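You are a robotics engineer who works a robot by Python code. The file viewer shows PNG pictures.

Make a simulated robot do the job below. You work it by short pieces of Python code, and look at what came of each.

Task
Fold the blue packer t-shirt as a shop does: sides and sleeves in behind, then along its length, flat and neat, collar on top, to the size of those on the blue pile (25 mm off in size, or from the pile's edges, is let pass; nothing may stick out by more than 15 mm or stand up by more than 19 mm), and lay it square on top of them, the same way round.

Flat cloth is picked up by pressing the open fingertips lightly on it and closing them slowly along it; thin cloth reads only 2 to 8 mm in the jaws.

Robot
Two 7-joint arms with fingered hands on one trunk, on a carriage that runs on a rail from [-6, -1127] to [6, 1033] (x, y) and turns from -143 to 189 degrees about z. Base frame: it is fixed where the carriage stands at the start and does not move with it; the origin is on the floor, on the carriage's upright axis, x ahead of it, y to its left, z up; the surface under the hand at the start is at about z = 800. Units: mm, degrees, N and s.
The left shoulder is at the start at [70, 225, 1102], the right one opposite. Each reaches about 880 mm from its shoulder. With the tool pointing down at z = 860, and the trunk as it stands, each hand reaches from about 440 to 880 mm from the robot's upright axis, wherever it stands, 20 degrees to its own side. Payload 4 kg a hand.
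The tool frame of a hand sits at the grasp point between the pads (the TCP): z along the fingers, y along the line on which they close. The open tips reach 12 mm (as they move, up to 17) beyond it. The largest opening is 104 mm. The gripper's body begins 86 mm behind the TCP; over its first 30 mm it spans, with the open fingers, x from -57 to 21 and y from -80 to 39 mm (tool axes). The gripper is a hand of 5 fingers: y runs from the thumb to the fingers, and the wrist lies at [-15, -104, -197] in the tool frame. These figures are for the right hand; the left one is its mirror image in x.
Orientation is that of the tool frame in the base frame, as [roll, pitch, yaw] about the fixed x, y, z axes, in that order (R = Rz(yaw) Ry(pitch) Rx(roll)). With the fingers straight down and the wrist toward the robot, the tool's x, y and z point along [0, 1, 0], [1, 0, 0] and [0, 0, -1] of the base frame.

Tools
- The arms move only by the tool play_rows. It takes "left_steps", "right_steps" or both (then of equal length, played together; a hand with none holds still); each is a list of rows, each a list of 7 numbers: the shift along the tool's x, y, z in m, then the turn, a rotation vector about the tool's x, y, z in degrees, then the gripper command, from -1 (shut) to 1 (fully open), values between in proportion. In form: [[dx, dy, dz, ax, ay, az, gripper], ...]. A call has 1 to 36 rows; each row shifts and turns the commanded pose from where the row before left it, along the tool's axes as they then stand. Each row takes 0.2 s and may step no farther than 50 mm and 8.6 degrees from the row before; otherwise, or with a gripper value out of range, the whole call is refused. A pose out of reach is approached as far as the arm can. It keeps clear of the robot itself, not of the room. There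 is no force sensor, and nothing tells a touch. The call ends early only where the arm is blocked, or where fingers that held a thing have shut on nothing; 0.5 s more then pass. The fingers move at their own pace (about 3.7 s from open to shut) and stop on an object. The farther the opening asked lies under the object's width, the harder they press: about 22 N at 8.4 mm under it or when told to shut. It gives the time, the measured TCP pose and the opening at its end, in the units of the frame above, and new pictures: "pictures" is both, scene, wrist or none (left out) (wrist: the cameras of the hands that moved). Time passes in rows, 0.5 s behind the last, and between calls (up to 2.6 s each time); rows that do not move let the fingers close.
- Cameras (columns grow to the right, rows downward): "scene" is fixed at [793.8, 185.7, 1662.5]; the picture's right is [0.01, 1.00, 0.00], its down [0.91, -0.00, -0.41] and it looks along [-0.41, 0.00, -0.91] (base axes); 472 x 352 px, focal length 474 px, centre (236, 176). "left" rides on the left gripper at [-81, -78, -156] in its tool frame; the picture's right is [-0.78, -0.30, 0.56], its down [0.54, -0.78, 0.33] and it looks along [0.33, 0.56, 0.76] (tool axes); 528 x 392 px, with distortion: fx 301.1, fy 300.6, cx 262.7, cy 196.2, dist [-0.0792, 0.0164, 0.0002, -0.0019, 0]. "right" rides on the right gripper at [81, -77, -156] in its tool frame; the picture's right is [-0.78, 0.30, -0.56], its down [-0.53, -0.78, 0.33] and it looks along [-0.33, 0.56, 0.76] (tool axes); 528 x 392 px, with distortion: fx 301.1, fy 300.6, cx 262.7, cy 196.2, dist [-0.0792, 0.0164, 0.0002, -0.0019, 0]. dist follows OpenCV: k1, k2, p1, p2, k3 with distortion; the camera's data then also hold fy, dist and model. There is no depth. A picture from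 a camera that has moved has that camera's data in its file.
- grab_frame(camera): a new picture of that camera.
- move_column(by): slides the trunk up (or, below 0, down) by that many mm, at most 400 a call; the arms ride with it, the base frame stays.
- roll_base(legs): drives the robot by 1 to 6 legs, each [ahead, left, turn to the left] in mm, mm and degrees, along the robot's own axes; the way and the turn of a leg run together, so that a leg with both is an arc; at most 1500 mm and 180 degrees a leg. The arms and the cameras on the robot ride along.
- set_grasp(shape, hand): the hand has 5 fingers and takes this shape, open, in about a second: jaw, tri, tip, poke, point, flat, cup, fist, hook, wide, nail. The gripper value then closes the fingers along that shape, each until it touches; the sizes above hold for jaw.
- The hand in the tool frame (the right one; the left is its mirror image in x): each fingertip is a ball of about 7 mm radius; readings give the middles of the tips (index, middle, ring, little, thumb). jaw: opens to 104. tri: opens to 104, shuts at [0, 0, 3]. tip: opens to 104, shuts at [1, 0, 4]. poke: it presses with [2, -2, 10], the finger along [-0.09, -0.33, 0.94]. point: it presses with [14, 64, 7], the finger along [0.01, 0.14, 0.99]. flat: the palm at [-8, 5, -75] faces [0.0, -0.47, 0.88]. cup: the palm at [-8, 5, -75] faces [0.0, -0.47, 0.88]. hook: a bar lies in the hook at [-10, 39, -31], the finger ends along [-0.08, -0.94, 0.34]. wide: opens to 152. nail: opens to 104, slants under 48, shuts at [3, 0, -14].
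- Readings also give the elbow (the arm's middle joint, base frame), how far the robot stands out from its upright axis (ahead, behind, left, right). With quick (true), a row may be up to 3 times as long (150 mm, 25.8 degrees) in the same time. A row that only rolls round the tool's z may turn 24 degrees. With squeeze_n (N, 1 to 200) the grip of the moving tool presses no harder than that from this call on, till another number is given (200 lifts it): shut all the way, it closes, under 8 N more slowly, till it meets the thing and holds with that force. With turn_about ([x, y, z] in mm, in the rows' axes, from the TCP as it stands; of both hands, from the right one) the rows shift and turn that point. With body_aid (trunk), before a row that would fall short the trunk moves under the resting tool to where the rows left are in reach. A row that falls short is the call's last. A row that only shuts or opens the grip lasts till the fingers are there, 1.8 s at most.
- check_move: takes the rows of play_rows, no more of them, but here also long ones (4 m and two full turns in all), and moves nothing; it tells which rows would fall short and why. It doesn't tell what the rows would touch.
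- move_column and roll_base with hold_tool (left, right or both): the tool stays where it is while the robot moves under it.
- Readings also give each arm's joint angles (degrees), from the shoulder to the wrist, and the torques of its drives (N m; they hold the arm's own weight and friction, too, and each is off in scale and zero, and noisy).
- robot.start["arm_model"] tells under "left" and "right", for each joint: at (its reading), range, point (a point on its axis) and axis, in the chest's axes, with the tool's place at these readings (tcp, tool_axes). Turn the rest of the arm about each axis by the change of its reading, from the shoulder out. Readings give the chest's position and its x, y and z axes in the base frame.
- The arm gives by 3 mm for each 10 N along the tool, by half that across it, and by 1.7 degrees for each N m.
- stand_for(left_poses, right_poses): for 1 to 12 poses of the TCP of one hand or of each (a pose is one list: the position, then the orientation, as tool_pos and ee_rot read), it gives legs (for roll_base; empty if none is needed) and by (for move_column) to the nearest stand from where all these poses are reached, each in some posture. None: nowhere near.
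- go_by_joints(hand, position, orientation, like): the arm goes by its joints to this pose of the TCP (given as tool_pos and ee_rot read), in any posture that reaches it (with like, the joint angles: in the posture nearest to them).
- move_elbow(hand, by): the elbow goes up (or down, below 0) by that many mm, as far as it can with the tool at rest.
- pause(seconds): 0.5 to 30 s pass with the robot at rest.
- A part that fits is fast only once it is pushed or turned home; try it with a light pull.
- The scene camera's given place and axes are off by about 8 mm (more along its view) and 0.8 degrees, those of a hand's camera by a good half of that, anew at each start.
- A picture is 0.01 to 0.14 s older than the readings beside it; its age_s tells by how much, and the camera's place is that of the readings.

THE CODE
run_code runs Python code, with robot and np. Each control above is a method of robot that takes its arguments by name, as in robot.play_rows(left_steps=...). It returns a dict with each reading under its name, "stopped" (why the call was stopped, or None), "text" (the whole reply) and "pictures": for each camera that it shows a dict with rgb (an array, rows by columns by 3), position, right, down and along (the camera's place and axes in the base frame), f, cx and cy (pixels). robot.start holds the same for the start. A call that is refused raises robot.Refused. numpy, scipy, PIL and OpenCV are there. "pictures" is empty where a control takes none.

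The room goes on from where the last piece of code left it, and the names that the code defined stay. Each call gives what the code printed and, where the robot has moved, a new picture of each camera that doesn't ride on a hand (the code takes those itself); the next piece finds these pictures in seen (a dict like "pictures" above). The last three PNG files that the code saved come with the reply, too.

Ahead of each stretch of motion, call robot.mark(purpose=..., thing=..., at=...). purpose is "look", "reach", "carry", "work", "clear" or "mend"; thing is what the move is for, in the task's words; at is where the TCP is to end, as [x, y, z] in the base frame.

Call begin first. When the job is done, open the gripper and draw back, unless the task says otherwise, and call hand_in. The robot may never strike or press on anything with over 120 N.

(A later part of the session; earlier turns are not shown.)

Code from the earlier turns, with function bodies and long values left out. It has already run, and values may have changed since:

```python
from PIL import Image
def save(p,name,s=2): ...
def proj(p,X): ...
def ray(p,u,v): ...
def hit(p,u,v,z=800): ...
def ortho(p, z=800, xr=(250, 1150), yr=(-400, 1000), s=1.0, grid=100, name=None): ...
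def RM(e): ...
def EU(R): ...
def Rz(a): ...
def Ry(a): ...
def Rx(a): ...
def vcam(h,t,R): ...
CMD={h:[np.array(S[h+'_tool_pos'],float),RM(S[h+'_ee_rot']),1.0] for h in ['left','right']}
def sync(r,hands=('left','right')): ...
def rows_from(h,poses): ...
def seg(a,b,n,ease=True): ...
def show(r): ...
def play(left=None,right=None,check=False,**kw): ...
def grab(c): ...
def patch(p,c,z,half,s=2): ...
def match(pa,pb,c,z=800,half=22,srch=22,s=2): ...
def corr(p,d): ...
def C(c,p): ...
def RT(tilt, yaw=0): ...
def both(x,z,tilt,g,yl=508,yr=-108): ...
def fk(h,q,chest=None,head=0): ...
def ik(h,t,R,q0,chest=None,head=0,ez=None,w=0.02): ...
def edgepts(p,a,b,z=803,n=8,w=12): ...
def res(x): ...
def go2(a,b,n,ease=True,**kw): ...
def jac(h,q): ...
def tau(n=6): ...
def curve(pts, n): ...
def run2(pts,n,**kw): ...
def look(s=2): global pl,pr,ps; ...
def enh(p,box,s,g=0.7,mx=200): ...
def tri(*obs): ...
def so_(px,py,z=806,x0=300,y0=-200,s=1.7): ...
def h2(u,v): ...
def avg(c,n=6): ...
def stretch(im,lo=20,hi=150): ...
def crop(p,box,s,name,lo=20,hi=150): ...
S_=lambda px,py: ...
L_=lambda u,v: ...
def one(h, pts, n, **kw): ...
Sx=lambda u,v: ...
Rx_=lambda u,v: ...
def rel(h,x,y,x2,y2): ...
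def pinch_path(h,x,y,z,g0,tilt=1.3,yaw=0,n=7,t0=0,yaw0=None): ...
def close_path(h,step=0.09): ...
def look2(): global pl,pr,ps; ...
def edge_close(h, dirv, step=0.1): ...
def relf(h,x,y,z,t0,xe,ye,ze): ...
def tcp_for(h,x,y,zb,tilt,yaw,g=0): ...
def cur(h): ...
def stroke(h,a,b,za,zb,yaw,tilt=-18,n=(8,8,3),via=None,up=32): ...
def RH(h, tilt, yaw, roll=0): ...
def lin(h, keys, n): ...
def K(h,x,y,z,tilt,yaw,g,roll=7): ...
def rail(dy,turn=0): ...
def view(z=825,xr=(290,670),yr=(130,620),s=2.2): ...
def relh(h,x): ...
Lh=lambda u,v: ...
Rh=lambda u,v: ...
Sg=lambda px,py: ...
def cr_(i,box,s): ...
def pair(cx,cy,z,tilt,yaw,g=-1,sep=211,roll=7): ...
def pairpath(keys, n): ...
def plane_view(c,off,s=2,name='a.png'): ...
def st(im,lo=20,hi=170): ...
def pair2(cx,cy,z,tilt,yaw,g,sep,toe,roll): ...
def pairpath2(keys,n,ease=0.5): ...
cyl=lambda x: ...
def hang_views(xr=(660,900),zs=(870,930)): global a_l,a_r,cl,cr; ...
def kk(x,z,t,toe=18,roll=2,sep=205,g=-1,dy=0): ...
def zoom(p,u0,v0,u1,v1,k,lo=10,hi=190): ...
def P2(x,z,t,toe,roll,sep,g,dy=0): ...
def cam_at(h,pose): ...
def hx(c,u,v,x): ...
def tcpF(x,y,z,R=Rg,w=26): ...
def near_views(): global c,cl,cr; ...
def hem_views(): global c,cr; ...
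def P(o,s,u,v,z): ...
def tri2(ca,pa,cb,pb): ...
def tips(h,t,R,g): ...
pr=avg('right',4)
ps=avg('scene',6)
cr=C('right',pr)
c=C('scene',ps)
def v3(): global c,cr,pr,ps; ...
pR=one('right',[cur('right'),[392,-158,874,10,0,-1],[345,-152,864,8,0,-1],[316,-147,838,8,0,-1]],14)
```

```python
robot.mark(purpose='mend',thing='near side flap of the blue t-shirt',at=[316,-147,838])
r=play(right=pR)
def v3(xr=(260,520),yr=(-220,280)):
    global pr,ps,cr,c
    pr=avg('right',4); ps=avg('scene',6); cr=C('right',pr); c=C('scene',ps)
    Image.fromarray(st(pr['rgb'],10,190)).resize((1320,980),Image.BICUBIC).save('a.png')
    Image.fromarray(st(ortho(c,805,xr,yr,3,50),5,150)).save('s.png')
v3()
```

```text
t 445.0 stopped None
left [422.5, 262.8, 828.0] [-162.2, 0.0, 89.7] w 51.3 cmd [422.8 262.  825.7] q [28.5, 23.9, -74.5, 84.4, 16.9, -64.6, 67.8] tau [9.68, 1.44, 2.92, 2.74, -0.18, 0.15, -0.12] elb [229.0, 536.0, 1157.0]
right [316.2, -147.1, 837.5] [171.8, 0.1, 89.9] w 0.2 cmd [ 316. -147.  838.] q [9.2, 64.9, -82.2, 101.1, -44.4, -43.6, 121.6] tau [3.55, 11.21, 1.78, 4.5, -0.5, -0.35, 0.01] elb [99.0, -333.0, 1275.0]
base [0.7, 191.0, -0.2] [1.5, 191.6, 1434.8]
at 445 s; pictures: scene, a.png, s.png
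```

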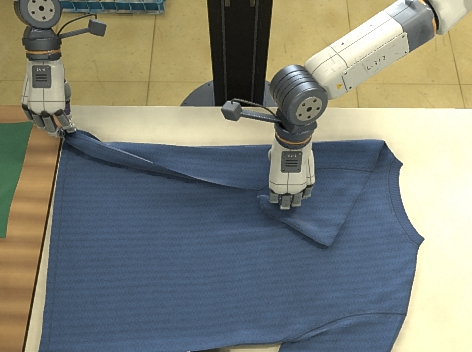

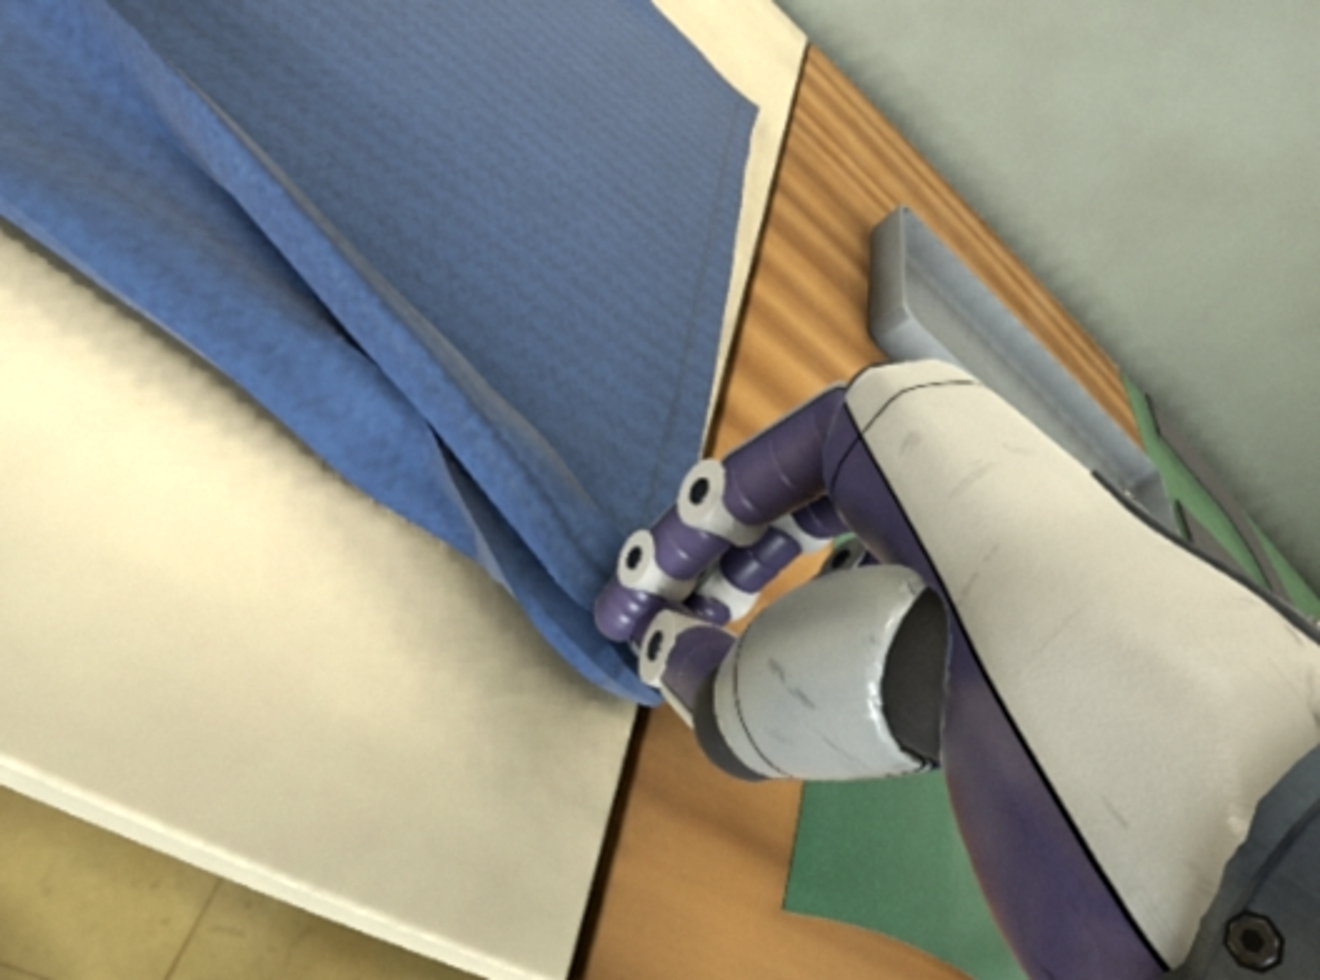

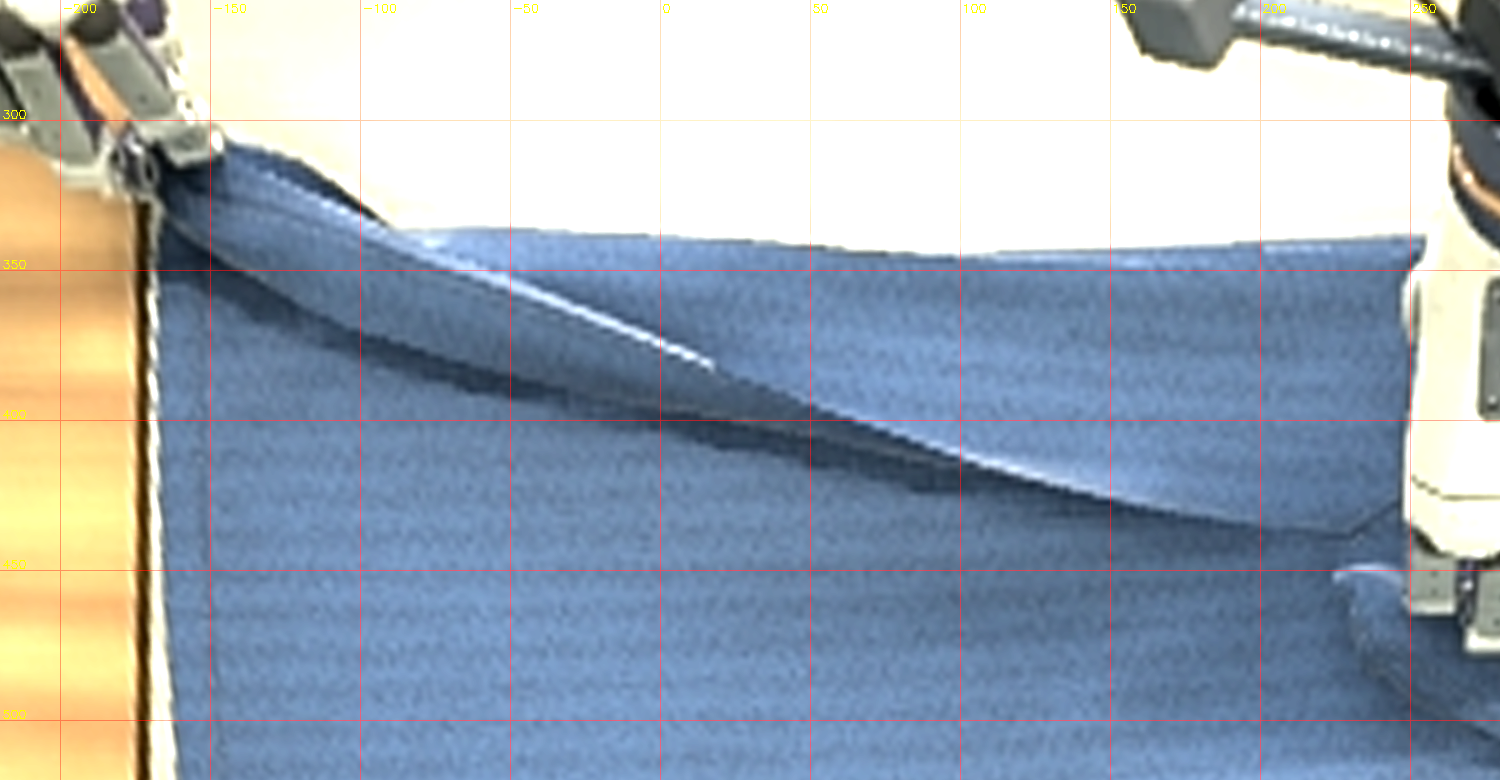

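```python
robot.mark(purpose='mend',thing='near side flap of the blue t-shirt',at=[345,-185,895])
t,R,g=CMD['right']
p0=[(t+np.array([2.*i,0,-1.0*i]),R,float(v)) for i,v in enumerate(np.linspace(-1,0,8)[1:])]+[(t+np.array([12.,0,-6]),R,0.)]*2
r=play(right=p0)
pR=one('right',[cur('right'),[333,-155,870,0,0,0],[345,-185,895,-22,0,0]],9)
pL=one('left',[cur('left'),[422,258,862,-19,0,0],[385,110,890,-22,0,0]],9)
r=play(left=pL,right=pR)
look2(); v3()
```

```text
t 447.6 stopped None
left [422.4, 262.8, 828.0] [-162.2, 0.0, 89.7] w 51.3 cmd [422.8 262.  825.7] q [28.5, 23.9, -74.5, 84.4, 16.9, -64.6, 67.8] tau [9.73, 1.6, 2.86, 2.8, -0.16, 0.14, -0.13] elb [229.0, 536.0, 1157.0]
right [328.0, -146.7, 831.4] [171.8, 0.0, 89.9] w 49.9 cmd [ 328. -147.  832.] q [10.2, 63.5, -81.7, 99.0, -43.4, -42.1, 120.8] tau [3.99, 10.33, 2.09, 4.07, -0.49, -0.52, 0.01] elb [103.0, -329.0, 1269.0]
base [0.7, 191.0, -0.2] [1.4, 191.5, 1434.8]
t 450.3 stopped None
left [383.6, 111.9, 892.3] [-157.9, 0.1, 89.7] w 51.3 cmd [385. 110. 890.] q [31.8, 5.2, -76.6, 83.4, 17.8, -82.6, 73.5] tau [9.64, -4.96, 2.73, 3.37, -0.15, 0.2, -0.12] elb [255.0, 428.0, 1148.0]
right [345.2, -184.7, 894.3] [-158.0, 0.0, 90.0] w 52.0 cmd [ 345. -185.  895.] q [40.5, 72.1, -92.7, 104.0, 39.0, -38.2, 58.4] tau [7.17, 8.92, 4.32, 2.73, -0.16, 0.21, -0.04] elb [150.0, -351.0, 1340.0]
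base [0.7, 191.0, -0.2] [1.6, 191.7, 1434.9]
at 451 s; pictures: scene, h.png, a.png, s.png
```

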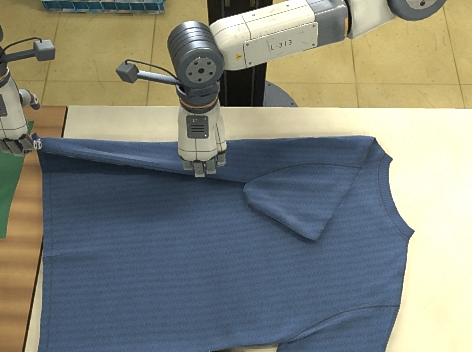

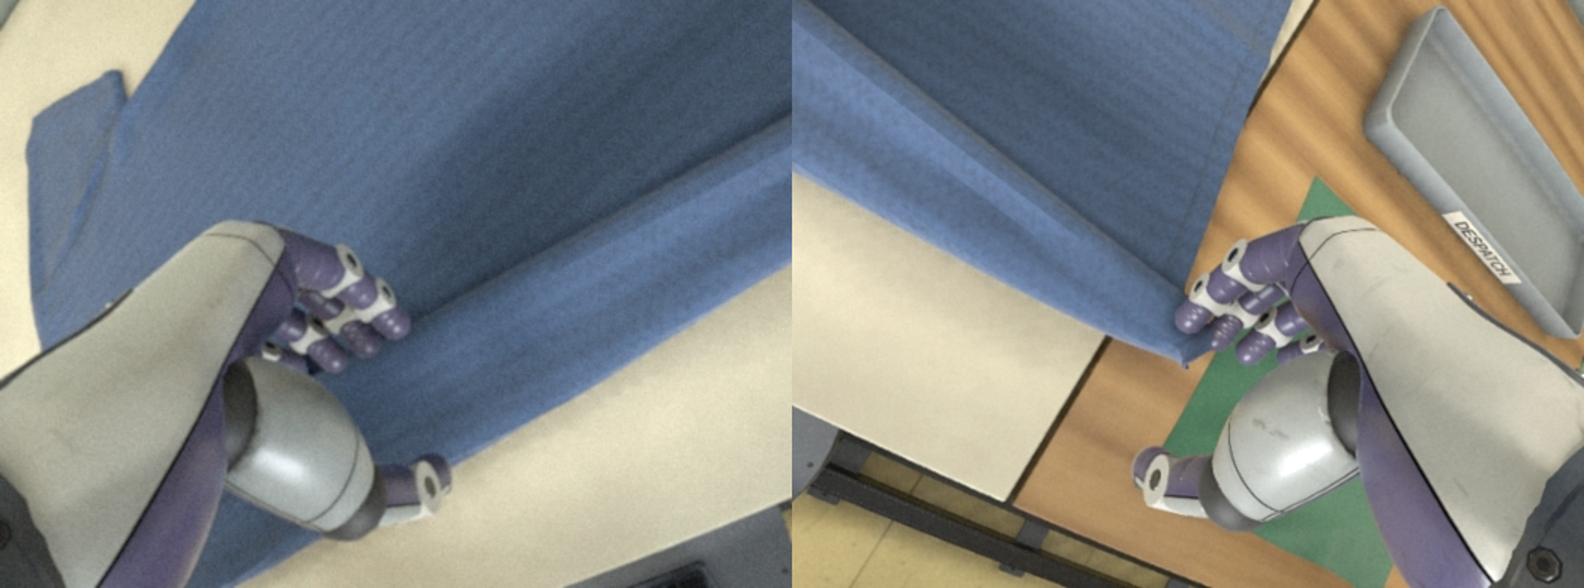

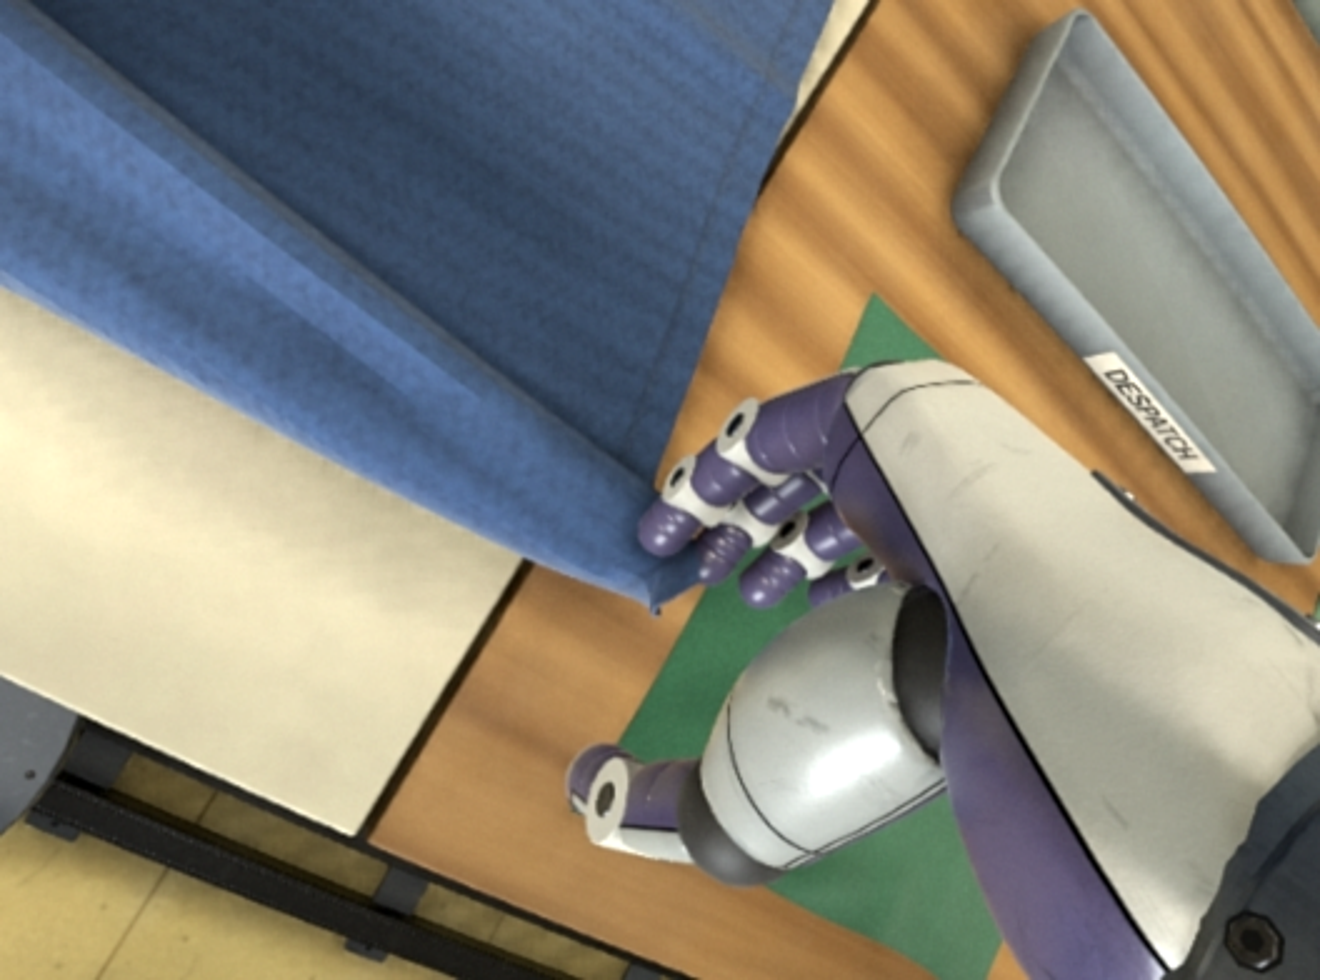

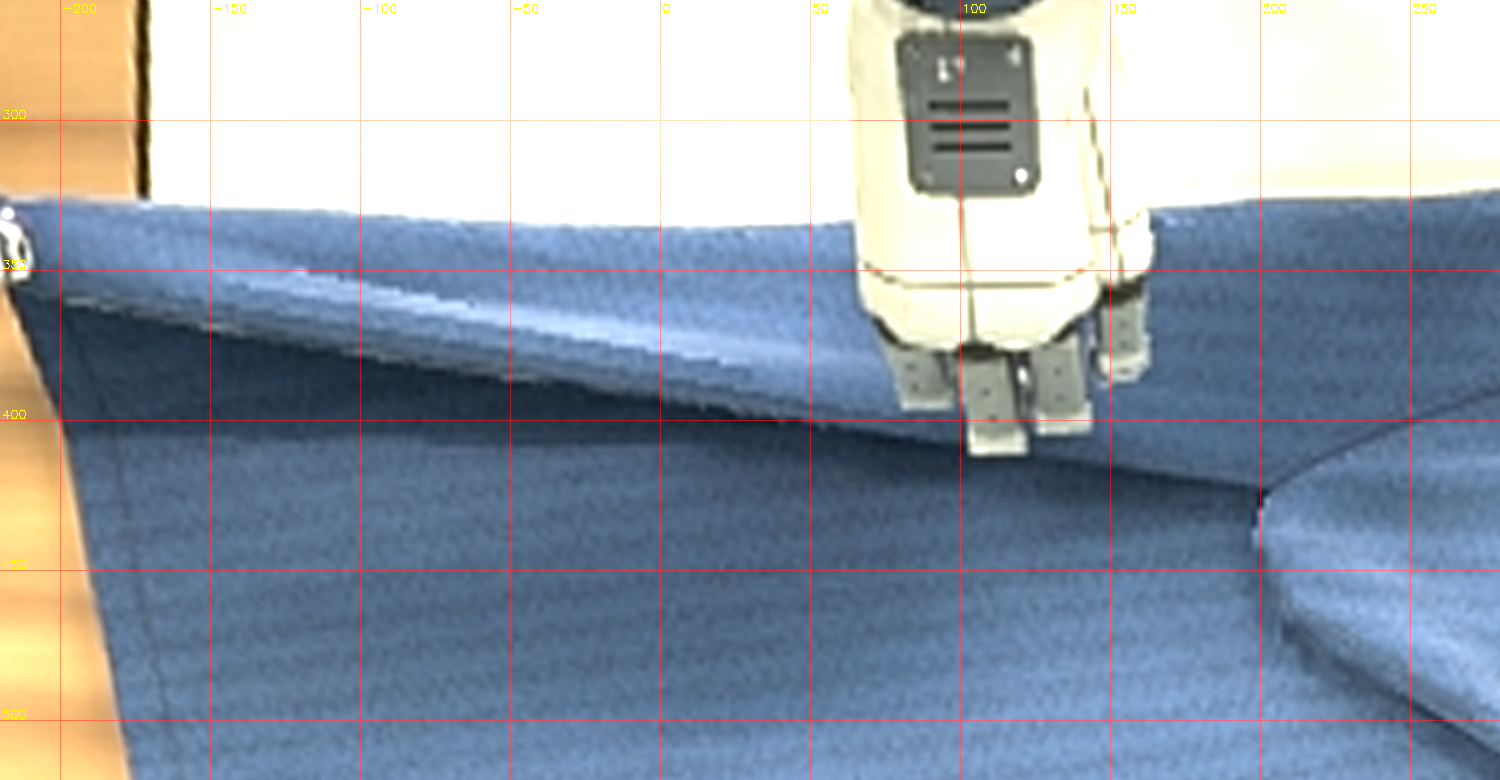

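```python
pr=avg('right',8); ps=avg('scene',8)
Image.fromarray(st(pr['rgb'],10,190)[170:270,220:350]).resize((1430,1100),Image.BICUBIC).save('a.png')
Image.fromarray(st(ps['rgb'],10,230)[105:180,0:90]).resize((1260,1050),Image.BICUBIC).save('b.png')
print(r['right_fingertips'])
```

```text
[[6.5, 33.4, 4.1], [-11.3, 33.5, 3.5], [-28.9, 34.4, 1.0], [-41.6, 35.9, -12.1], [-0.5, -33.7, 2.6]]
at 451 s; pictures: a.png, b.png
```

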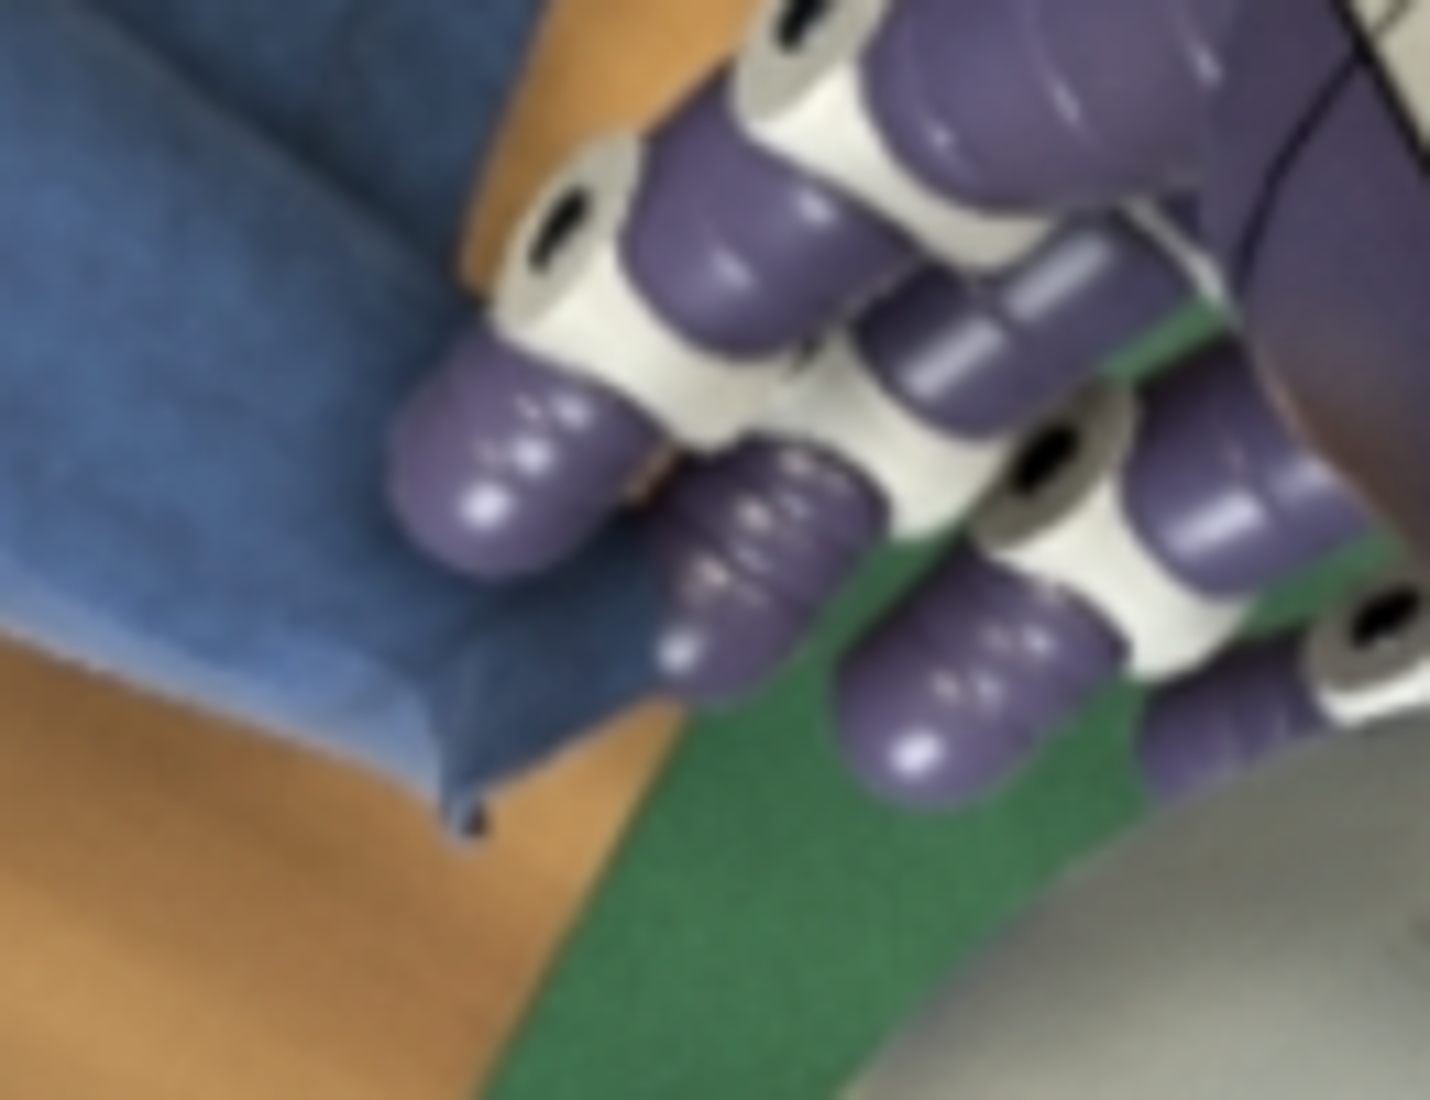

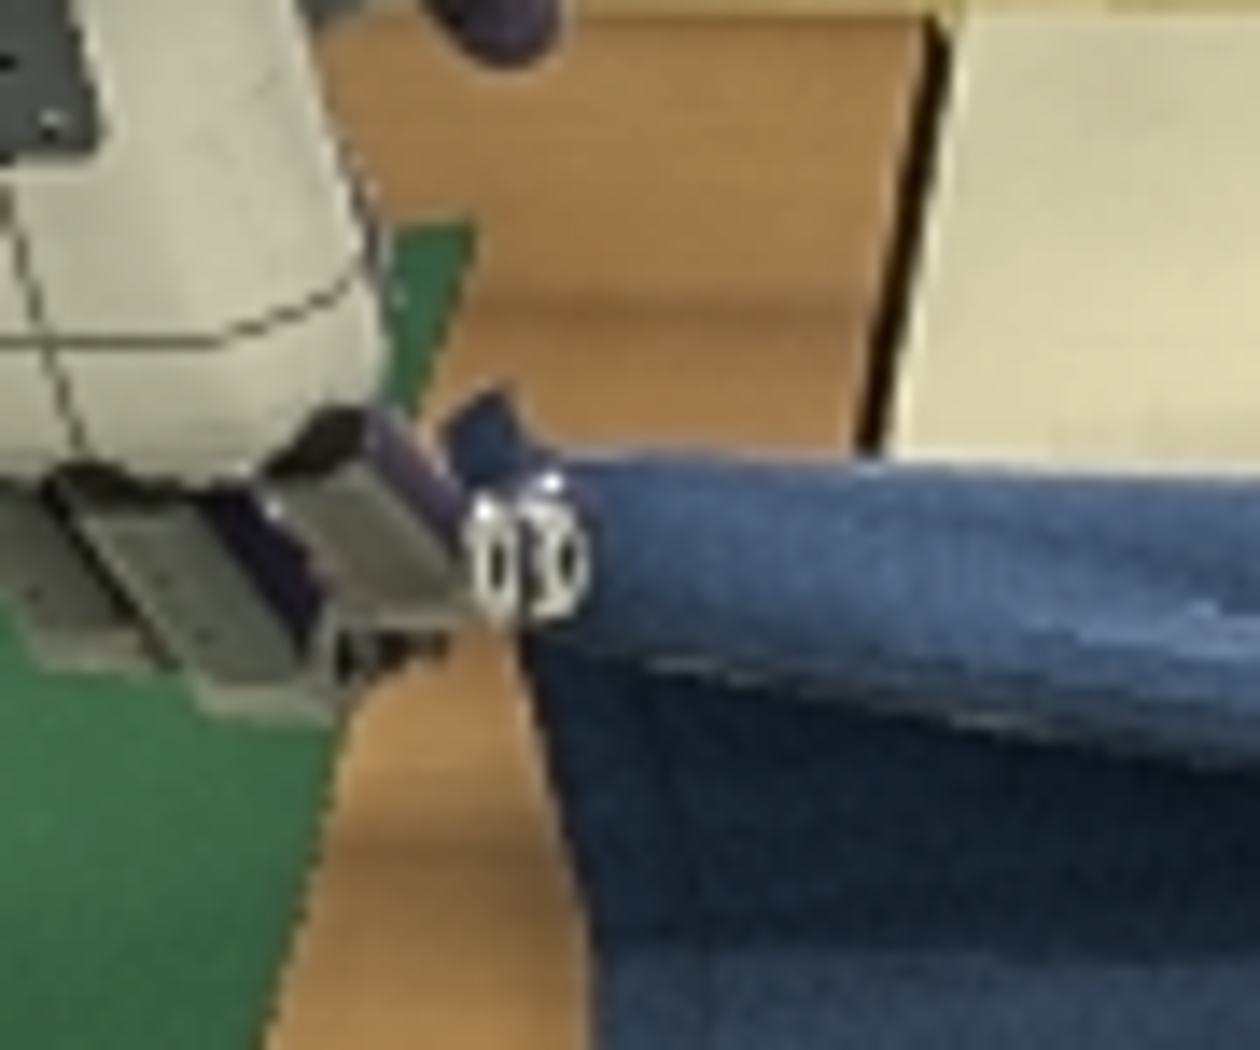

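```python
robot.mark(purpose='mend',thing='near side flap of the blue t-shirt',at=[426,-187,836])
pR=one('right',[cur('right'),[392,-184,882,-22,0,0],[418,-186,858,-22,0,0],[426,-187,836,-22,0,0]],11)
pL=one('left',[cur('left'),[405,75,885,-20,0,0]],11)
r=play(left=pL,right=pR)
look2(); v3(xr=(280,540),yr=(-240,260))
```

```text
t 453.1 stopped None
left [403.4, 76.5, 887.3] [-159.9, -0.1, 89.7] w 51.3 cmd [405.  75. 885.] q [33.2, -1.4, -76.8, 74.1, 15.8, -79.7, 73.2] tau [10.57, -8.05, 2.58, 3.15, -0.2, 0.23, -0.16] elb [261.0, 388.0, 1154.0]
right [425.4, -186.6, 834.7] [-158.0, 0.0, 90.0] w 52.2 cmd [ 426. -187.  836.] q [44.1, 57.1, -94.5, 80.3, 51.8, -33.0, 45.8] tau [10.56, 8.02, 4.53, 2.25, -0.24, 0.27, 0.05] elb [210.0, -308.0, 1290.0]
base [0.7, 191.0, -0.2] [1.6, 191.7, 1435.6]
at 453 s; pictures: scene, h.png, a.png, s.png
```

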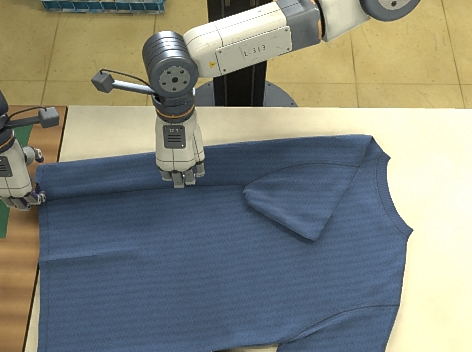

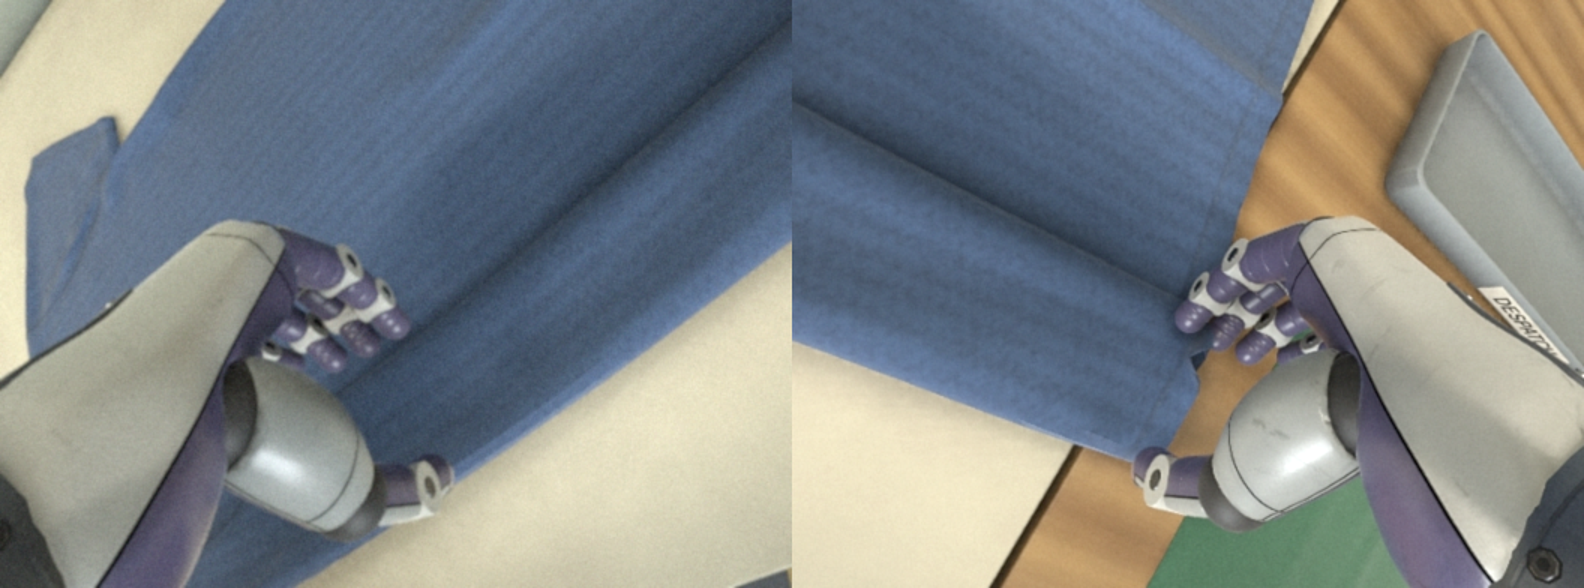

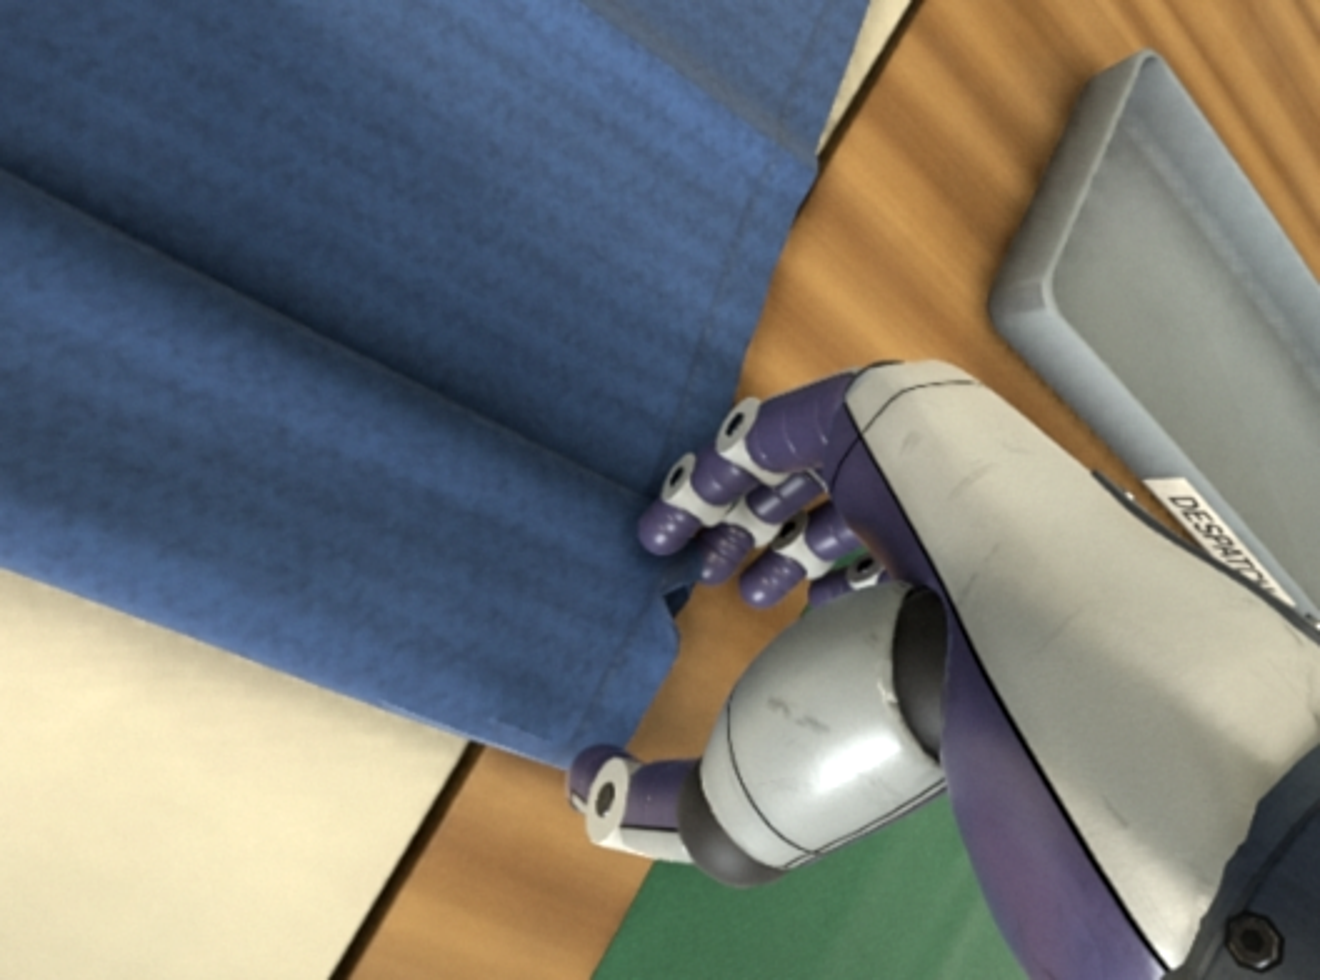

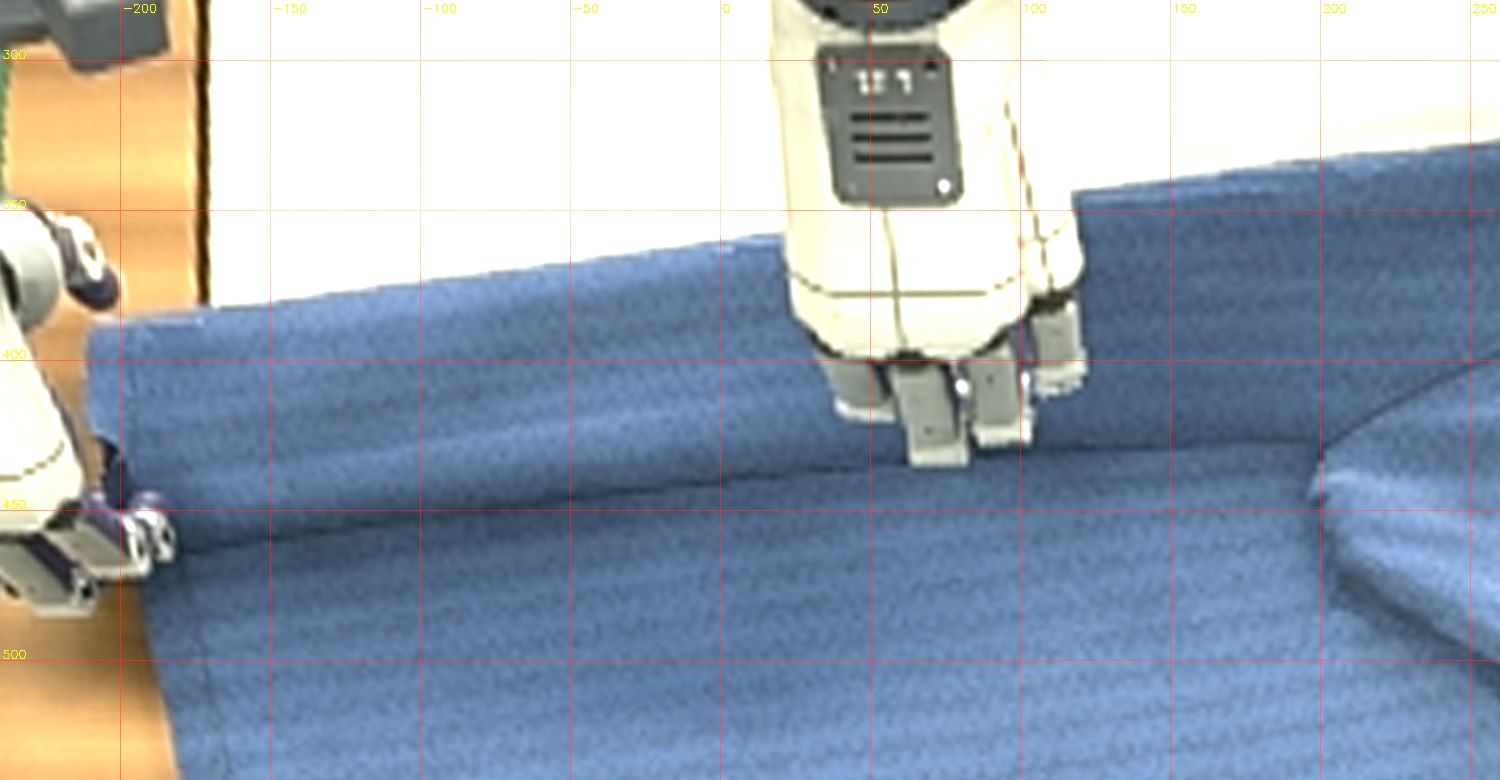

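```python
robot.mark(purpose='clear',thing='hem corner of the blue t-shirt',at=[428,-172,868])
pR=one('right',[cur('right'),[424,-174,832,-22,0,0],[427,-170,845,-20,0,0.1],[430,-172,868,-18,0,0.2]],8)
r=play(right=pR)
v3(xr=(280,540),yr=(-240,260))
```

```text
t 455.4 stopped None
left [403.2, 76.1, 887.5] [-159.9, -0.1, 89.7] w 51.3 cmd [405.  75. 885.] q [33.2, -1.4, -76.8, 74.2, 15.8, -79.8, 73.2] tau [10.42, -7.13, 2.57, 3.17, -0.19, 0.14, -0.11] elb [262.0, 388.0, 1154.0]
right [430.0, -172.4, 867.9] [-161.8, 0.3, 90.0] w 61.4 cmd [ 430. -172.  868.] q [45.4, 60.9, -93.6, 89.5, 42.7, -35.9, 54.9] tau [10.49, 7.97, 4.22, 2.57, -0.09, 0.19, -0.05] elb [200.0, -321.0, 1306.0]
base [0.7, 191.0, -0.2] [1.2, 191.5, 1435.0]
at 456 s; pictures: scene, a.png, s.png
```

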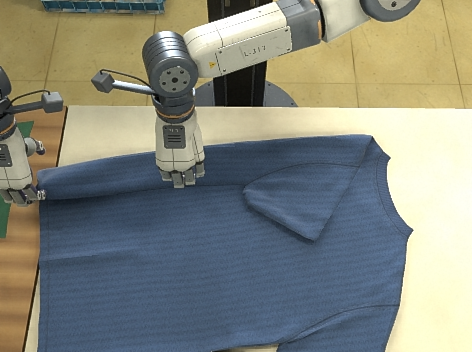

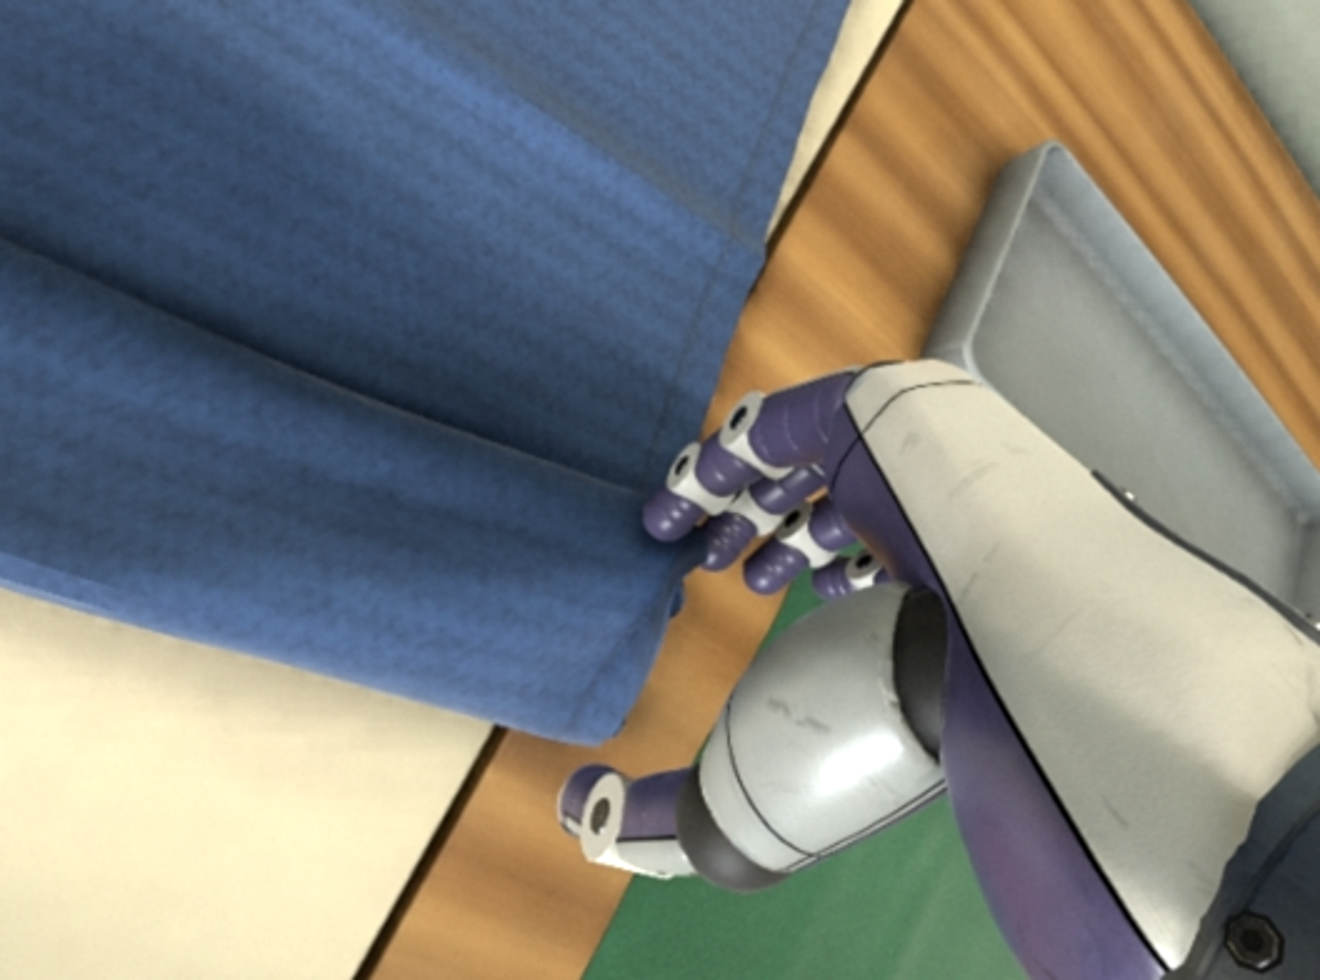

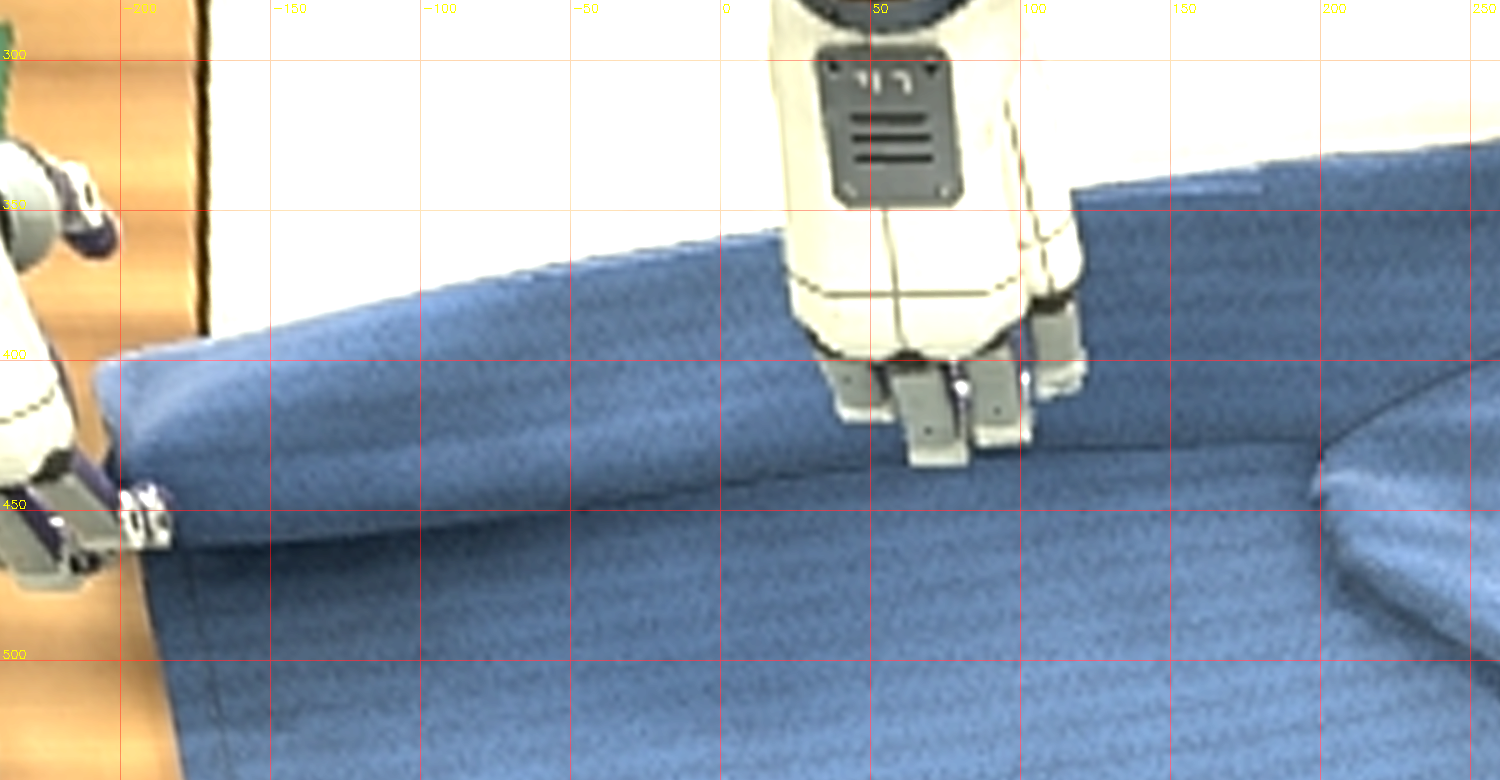

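```python
robot.mark(purpose='mend',thing='hem corner caught on the fingers',at=[420,-215,845])
A=tcp_for('left',428,30,804.5,-18,-15)
pL=one('left',[cur('left'),tcp_for('left',428,32,835,-18,-15),A],8)
pR=one('right',[cur('right'),[415,-184,838,-18,0,0.2]],8)
r=play(left=pL,right=pR,check=True)
r=play(left=pL,right=pR)
pR=one('right',[cur('right'),[417,-212,843,-18,0,0.2]],7)
r=play(right=pR)
v3(xr=(280,540),yr=(-240,260))
```

```text
every row is in reach
left fingertips at the last pose, as now bent (base frame): [[424.0, 19.0, 814.0], [429.0, 35.0, 814.0], [435.0, 51.0, 817.0], [445.0, 64.0, 828.0], [366.0, 41.0, 835.0]]
right fingertips at the last pose, as now bent (base frame): [[450.0, -178.0, 822.0], [450.0, -195.0, 822.0], [451.0, -212.0, 825.0], [458.0, -226.0, 836.0], [377.0, -184.0, 846.0]]
t 457.7 stopped None
left [396.8, 32.9, 827.8] [-162.1, 0.0, 74.7] w 51.3 cmd [398.2  31.8 825.2] q [36.8, -9.7, -89.6, 55.3, 20.7, -61.6, 66.6] tau [9.88, -9.02, 2.31, 2.86, -0.18, 0.25, -0.09] elb [270.0, 339.0, 1169.0]
right [415.0, -184.1, 837.6] [-161.8, 0.2, 90.0] w 61.4 cmd [ 415. -184.  838.] q [41.8, 59.7, -93.8, 85.2, 40.2, -31.3, 56.0] tau [9.7, 7.69, 4.09, 2.41, -0.21, 0.13, 0.01] elb [195.0, -317.0, 1293.0]
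base [0.7, 191.0, -0.2] [1.3, 191.5, 1435.0]
t 459.6 stopped None
left [396.9, 33.1, 827.9] [-162.2, 0.0, 74.8] w 51.3 cmd [398.2  31.8 825.2] q [36.8, -9.6, -89.6, 55.5, 20.7, -61.6, 66.7] tau [10.26, -8.46, 2.26, 2.43, -0.11, 0.05, -0.15] elb [271.0, 340.0, 1169.0]
right [417.1, -211.9, 842.5] [-161.8, 0.2, 90.1] w 62.1 cmd [ 417. -212.  843.] q [43.1, 61.7, -95.0, 83.1, 45.9, -28.3, 50.0] tau [9.99, 9.52, 4.24, 1.28, -0.27, -0.06, 0.03] elb [191.0, -324.0, 1303.0]
base [0.7, 191.0, -0.2] [1.3, 191.6, 1434.9]
at 460 s; pictures: scene, a.png, s.png
```

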